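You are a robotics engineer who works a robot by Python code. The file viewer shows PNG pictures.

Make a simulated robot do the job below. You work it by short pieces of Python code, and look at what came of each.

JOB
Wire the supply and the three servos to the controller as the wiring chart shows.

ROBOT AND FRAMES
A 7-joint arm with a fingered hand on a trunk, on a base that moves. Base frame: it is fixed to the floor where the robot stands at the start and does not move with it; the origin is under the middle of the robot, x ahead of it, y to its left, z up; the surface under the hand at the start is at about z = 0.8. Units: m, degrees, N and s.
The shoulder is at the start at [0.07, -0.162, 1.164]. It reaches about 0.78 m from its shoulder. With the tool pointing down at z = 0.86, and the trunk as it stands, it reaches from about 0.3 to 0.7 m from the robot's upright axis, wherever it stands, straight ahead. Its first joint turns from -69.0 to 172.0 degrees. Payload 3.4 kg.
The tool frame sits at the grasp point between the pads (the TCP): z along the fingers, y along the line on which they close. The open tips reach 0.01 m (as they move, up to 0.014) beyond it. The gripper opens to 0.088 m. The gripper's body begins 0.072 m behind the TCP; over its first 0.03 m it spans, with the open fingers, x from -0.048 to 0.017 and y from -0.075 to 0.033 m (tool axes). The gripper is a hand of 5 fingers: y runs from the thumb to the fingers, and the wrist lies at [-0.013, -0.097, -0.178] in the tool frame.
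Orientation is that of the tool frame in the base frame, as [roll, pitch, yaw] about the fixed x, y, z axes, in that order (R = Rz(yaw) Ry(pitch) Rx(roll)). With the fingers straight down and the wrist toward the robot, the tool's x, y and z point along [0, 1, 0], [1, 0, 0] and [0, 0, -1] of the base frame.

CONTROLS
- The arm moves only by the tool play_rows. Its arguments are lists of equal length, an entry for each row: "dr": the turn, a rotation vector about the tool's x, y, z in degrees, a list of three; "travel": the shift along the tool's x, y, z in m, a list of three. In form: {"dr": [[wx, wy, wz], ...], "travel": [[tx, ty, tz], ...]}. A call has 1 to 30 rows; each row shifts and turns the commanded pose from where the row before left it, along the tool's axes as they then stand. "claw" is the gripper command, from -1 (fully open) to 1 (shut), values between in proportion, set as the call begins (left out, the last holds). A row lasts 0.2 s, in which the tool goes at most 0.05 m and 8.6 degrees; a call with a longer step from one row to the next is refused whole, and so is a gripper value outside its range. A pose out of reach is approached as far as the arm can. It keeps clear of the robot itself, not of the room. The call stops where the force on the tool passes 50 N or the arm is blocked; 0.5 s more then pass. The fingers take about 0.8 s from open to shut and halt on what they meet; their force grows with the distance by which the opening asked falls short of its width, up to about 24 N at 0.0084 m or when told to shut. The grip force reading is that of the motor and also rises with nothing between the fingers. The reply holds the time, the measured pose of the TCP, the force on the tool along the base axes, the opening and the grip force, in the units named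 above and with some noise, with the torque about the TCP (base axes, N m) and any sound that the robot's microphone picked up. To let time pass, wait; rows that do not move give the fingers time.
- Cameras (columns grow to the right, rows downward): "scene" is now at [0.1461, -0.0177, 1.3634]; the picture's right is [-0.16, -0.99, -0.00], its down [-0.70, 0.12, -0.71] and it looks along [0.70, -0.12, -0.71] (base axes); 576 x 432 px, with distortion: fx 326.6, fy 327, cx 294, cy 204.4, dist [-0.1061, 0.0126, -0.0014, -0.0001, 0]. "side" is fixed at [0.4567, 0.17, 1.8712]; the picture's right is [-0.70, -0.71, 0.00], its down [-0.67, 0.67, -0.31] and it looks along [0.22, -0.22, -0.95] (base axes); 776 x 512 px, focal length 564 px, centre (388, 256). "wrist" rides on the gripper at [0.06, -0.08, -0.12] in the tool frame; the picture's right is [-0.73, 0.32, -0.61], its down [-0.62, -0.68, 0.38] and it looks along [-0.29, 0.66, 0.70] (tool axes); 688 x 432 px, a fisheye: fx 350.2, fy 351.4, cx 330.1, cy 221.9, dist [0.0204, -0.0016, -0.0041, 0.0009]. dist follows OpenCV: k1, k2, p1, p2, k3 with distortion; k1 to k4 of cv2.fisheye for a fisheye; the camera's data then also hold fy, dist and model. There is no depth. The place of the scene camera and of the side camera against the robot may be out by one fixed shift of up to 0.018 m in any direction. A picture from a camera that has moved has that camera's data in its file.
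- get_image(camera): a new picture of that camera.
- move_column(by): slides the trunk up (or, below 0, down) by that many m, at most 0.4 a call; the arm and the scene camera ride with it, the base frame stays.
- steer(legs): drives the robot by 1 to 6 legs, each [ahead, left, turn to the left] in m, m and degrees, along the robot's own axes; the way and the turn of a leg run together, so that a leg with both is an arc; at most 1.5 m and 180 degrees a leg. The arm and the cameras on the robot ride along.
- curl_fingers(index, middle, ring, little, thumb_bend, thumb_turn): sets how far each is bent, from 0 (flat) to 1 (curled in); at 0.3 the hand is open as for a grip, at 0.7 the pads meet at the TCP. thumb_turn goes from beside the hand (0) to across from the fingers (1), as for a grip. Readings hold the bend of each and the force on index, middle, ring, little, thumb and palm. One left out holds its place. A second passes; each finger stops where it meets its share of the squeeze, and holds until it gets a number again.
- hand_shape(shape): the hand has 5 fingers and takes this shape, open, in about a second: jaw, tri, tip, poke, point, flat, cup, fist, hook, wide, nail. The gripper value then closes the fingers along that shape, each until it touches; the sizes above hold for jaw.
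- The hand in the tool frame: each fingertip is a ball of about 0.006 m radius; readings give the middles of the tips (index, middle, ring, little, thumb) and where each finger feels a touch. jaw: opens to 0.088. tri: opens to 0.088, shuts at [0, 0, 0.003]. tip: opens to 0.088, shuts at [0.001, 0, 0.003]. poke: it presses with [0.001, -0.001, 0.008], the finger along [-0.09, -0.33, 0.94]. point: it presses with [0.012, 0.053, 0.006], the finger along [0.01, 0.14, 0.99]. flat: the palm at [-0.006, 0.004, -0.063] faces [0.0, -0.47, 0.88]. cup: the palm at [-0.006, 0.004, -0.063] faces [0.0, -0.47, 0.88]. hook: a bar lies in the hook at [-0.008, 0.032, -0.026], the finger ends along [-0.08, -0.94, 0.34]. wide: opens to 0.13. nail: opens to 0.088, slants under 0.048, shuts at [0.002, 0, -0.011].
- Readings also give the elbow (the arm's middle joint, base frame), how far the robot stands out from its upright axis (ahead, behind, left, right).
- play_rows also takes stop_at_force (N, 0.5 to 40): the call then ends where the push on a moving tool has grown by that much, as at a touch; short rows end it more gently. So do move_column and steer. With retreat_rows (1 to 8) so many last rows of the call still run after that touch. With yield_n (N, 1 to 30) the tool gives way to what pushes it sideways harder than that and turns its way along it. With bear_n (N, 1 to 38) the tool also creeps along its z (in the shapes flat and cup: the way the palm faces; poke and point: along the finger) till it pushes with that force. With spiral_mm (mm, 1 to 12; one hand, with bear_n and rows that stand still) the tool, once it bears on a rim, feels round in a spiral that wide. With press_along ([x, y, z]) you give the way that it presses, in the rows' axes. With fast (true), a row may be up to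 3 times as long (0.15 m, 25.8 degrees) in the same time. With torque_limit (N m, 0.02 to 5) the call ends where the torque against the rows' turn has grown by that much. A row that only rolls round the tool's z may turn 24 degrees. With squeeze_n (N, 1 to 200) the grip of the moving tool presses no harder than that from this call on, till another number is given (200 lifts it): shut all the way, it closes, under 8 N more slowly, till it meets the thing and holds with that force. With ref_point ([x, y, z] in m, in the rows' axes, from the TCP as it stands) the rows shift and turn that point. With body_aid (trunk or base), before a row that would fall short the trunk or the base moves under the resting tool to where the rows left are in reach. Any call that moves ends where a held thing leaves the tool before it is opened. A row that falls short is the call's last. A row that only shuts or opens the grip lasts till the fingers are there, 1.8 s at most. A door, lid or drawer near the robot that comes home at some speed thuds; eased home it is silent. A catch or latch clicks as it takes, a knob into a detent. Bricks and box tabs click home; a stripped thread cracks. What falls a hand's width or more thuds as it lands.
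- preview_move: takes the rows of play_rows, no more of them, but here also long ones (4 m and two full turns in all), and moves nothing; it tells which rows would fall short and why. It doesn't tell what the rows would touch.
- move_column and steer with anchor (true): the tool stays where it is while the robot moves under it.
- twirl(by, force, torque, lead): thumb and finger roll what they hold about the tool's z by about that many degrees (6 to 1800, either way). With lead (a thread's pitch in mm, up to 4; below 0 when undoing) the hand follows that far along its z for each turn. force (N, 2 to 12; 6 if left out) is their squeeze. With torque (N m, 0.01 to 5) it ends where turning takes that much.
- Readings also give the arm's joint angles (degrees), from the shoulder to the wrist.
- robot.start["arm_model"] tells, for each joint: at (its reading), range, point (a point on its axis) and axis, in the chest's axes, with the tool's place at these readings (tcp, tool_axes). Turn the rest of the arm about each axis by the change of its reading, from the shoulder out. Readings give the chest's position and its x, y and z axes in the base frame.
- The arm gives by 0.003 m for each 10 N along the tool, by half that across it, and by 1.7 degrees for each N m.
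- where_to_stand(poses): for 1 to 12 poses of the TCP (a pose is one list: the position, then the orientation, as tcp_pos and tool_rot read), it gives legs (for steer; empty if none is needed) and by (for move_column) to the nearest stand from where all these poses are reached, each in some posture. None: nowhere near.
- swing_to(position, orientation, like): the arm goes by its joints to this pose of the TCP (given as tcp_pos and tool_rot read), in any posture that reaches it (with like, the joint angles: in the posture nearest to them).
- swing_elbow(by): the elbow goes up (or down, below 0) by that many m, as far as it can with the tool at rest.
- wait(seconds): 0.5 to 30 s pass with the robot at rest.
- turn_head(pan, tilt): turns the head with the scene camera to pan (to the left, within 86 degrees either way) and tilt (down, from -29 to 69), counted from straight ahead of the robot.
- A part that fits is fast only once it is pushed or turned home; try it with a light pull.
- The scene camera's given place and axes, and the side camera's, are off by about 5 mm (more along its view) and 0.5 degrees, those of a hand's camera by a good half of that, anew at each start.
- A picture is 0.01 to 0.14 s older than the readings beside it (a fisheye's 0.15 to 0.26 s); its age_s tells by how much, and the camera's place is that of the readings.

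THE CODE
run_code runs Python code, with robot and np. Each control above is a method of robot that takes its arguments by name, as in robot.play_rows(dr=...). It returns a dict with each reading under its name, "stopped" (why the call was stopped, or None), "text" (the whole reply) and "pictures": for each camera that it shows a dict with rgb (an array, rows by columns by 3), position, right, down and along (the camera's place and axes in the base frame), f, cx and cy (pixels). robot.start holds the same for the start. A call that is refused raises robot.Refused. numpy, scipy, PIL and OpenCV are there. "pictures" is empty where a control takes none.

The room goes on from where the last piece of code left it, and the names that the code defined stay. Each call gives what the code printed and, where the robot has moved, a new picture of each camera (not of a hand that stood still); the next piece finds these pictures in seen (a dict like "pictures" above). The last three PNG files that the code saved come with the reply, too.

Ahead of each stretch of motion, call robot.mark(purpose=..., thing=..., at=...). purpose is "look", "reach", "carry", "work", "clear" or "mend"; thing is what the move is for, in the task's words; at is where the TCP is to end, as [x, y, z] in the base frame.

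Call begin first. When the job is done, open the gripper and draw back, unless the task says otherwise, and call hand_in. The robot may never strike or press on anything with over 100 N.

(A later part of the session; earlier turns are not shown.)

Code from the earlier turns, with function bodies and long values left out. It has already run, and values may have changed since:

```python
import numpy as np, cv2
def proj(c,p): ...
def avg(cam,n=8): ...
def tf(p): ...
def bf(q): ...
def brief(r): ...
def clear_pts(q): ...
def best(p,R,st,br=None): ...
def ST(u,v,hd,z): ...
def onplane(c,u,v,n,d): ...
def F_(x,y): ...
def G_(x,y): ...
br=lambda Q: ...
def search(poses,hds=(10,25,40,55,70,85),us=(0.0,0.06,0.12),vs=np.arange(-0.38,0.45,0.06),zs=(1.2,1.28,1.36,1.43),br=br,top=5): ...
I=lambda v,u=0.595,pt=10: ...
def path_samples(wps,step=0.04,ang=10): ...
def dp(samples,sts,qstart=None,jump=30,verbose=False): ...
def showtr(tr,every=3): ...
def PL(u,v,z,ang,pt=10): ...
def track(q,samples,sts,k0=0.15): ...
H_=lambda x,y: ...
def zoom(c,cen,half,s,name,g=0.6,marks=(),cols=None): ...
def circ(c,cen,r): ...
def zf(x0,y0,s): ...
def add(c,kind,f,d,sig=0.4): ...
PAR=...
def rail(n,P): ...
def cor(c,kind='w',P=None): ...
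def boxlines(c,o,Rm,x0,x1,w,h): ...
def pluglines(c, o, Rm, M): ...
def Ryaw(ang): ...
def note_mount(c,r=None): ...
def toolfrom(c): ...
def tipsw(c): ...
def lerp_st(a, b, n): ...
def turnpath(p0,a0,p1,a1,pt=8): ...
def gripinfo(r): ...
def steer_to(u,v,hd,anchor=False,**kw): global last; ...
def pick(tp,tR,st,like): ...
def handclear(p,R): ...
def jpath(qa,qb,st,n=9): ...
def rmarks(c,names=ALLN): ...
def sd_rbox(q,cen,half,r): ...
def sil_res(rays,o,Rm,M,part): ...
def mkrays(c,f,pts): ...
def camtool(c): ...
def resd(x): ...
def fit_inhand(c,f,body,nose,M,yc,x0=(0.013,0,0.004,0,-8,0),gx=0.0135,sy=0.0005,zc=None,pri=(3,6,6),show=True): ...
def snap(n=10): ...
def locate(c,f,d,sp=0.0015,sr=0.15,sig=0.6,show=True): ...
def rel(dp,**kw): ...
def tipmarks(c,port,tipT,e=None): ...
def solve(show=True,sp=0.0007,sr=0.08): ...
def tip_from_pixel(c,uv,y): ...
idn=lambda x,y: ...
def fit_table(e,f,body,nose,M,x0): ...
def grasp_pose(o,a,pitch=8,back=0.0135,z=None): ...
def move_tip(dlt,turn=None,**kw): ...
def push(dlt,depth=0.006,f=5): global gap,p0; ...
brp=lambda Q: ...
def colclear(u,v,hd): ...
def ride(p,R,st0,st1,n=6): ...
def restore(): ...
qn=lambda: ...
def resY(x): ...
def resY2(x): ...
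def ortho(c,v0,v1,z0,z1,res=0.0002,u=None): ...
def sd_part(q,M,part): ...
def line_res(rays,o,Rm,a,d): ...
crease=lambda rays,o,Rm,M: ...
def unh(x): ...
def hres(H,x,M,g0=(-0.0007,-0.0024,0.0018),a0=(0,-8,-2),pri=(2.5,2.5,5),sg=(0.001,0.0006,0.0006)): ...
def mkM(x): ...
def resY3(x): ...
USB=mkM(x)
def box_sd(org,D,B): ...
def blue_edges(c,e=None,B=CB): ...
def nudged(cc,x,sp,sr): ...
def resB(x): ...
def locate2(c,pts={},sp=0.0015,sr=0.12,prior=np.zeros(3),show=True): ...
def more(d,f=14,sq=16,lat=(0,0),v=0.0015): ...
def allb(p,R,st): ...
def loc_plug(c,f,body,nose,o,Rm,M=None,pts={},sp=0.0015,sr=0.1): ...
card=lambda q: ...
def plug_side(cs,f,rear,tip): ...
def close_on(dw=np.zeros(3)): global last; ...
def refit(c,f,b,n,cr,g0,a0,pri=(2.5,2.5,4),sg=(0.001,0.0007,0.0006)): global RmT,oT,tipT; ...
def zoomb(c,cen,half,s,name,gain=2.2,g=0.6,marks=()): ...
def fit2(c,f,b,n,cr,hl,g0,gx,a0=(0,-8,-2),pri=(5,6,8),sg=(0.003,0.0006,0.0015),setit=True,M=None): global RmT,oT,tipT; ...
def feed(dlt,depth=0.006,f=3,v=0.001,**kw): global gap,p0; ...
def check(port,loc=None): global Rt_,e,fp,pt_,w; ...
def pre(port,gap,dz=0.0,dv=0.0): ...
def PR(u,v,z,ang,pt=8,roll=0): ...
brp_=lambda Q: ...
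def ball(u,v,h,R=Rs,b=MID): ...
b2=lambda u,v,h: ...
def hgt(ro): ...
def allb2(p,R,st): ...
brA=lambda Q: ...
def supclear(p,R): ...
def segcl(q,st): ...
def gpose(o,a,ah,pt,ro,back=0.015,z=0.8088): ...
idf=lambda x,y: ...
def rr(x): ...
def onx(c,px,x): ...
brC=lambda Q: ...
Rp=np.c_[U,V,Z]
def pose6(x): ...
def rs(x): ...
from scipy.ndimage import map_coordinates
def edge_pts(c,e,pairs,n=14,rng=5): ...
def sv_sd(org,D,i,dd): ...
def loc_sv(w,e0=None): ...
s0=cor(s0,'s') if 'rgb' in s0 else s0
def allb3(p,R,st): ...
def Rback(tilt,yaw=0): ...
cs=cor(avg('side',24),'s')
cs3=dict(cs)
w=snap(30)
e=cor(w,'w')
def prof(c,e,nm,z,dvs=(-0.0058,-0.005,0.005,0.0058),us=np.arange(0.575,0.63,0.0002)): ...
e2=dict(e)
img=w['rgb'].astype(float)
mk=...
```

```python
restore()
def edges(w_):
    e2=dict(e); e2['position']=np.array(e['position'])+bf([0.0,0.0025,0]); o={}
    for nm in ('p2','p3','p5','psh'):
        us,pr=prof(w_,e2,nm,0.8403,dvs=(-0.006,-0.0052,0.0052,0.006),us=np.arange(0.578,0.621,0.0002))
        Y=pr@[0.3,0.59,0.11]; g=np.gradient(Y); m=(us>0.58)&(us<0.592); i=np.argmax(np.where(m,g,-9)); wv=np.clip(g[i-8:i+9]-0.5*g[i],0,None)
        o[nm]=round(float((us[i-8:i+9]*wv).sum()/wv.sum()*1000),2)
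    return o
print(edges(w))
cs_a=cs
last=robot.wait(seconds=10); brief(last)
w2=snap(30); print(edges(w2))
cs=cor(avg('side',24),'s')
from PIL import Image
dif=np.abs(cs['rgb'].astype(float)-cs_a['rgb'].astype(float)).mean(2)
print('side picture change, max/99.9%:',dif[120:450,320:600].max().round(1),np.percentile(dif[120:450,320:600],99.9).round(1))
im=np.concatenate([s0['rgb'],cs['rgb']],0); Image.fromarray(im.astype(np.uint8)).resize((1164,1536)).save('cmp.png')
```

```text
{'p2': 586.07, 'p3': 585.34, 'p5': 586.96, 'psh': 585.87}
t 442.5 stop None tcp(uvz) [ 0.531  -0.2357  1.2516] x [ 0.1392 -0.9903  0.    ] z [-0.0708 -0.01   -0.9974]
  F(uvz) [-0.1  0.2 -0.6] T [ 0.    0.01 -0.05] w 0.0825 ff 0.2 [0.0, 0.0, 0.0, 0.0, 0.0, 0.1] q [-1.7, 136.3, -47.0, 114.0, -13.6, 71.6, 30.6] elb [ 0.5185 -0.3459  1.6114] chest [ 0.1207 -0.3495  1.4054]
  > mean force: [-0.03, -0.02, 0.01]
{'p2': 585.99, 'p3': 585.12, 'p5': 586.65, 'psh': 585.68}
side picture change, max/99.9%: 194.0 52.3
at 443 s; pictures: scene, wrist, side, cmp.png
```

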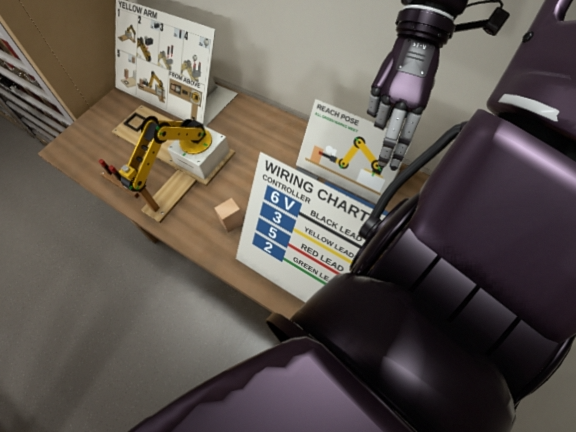

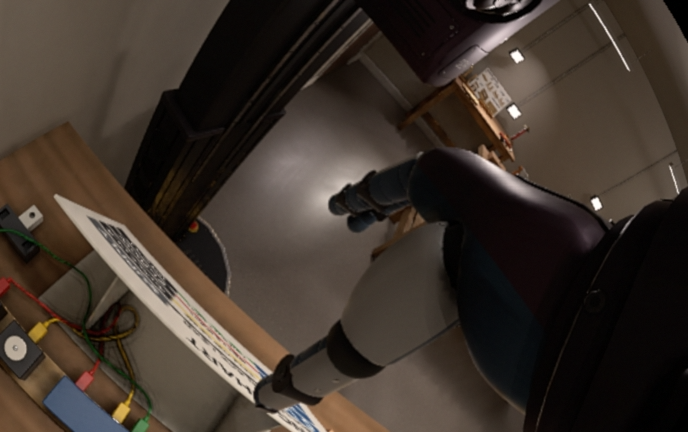

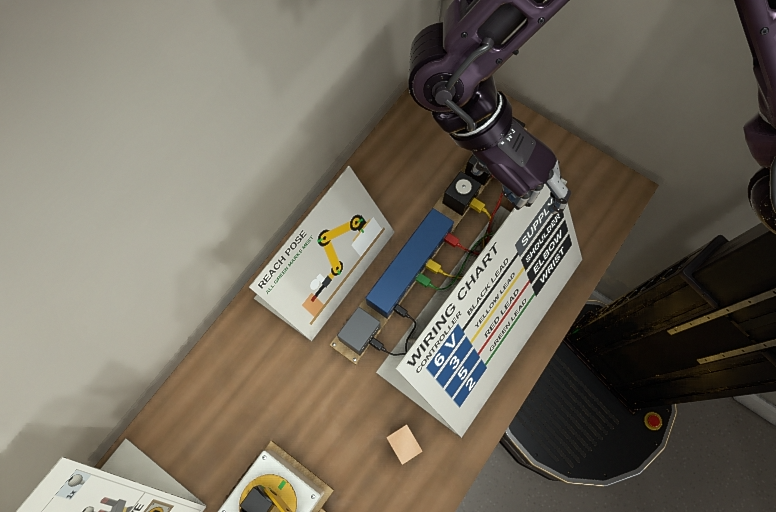

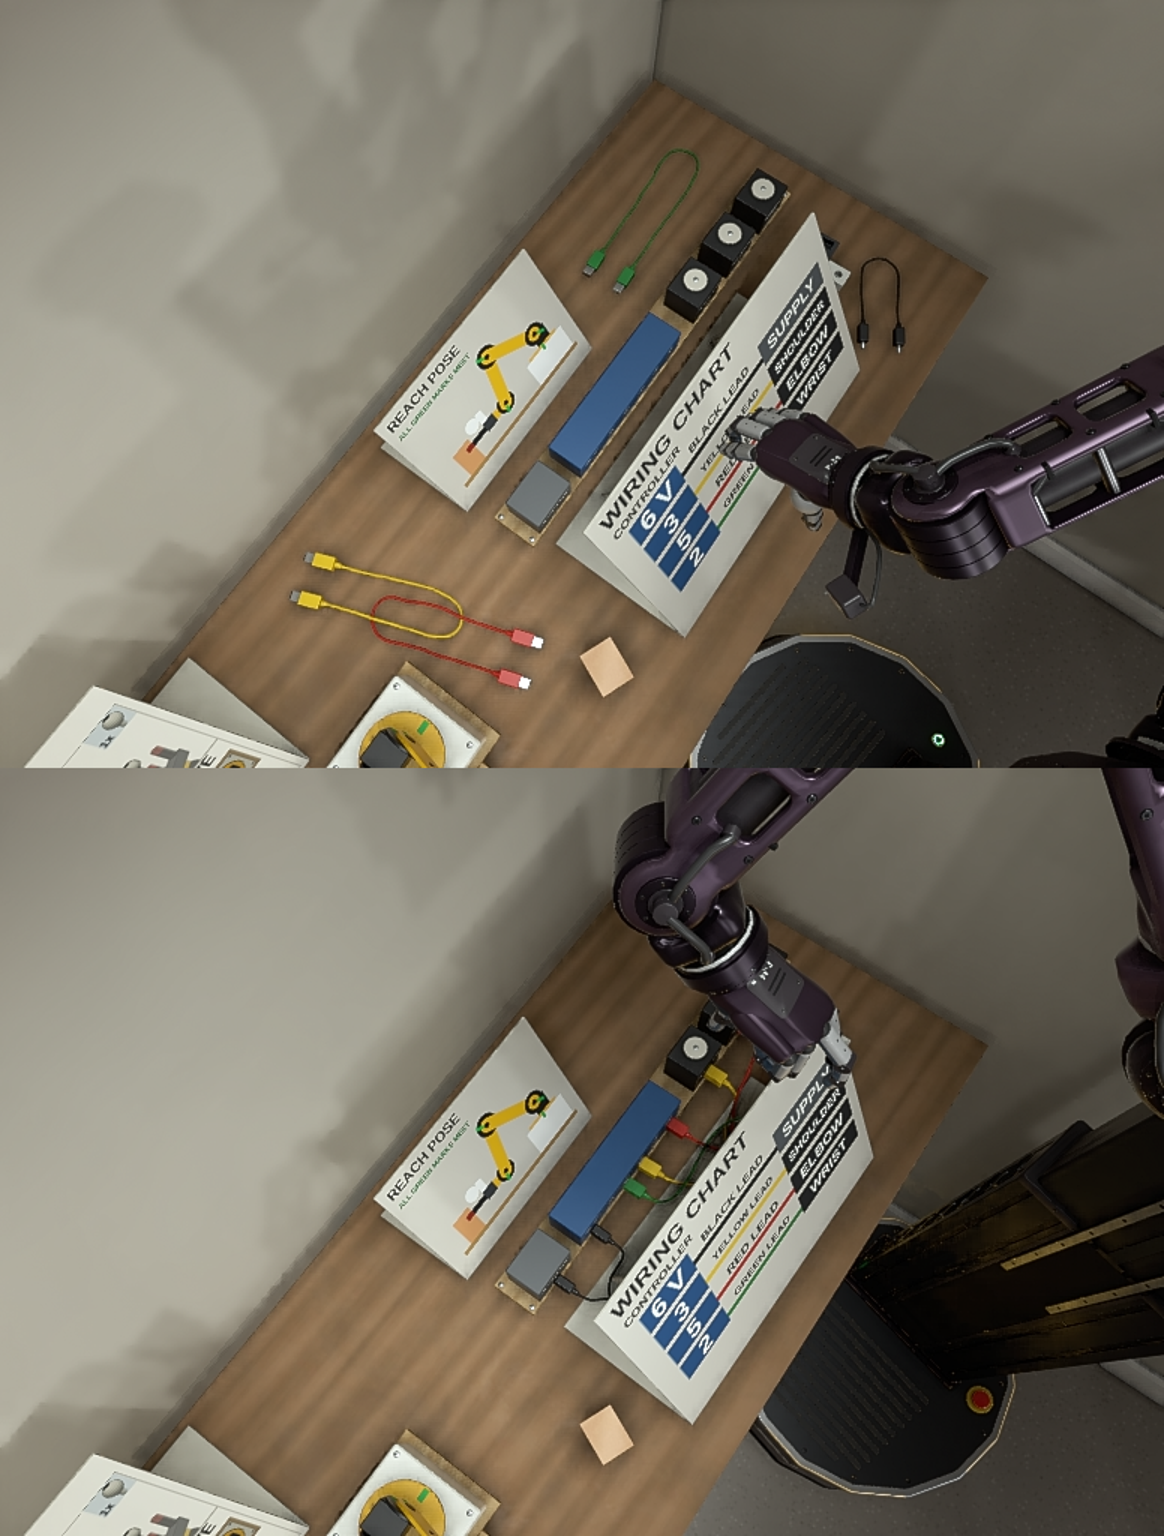

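```python
restore()
ys,xs=np.where(dif>30); print(len(ys)); 
for nm,(x0,x1,y0,y1) in {'supply plug':(366,392,335,358),'6V plug':(390,415,300,322),'port 2':(412,436,270,292),'port 3':(422,446,256,278),'port 5':(440,465,230,252),'shoulder':(466,490,195,217),'chart left':(375,470,360,440),'hand':(480,575,120,215)}.items(): print(nm,dif[y0:y1,x0:x1].max().round(1))
```

```text
786
supply plug 2.3
6V plug 3.0
port 2 3.3
port 3 2.0
port 5 1.3
shoulder 33.7
chart left 1.3
hand 194.0
at 443 s; pictures: none, as the robot has not moved
```

```python
restore()
a=cs_a['rgb'][185:235,460:520].astype(float); b=cs['rgb'][185:235,460:520].astype(float)
im=np.concatenate([a,b,np.clip(np.abs(a-b)*5,0,255)],1).astype(np.uint8)
Image.fromarray(im).resize((im.shape[1]*8,im.shape[0]*8),Image.BICUBIC).save('cmp.png')
```

```text
at 443 s; pictures: cmp.png
```

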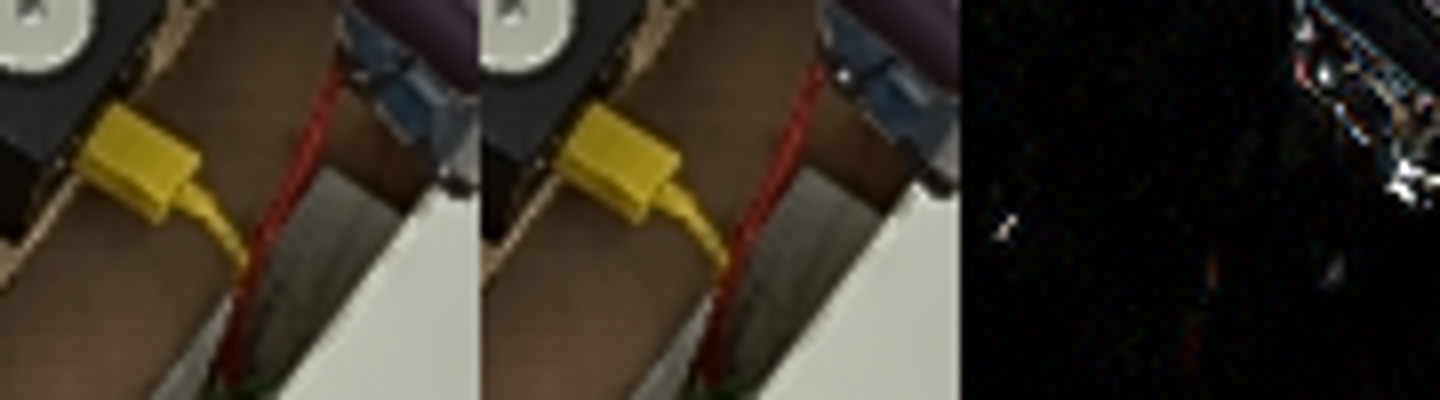

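Request:
hand_in()

```text
Handed in.
```

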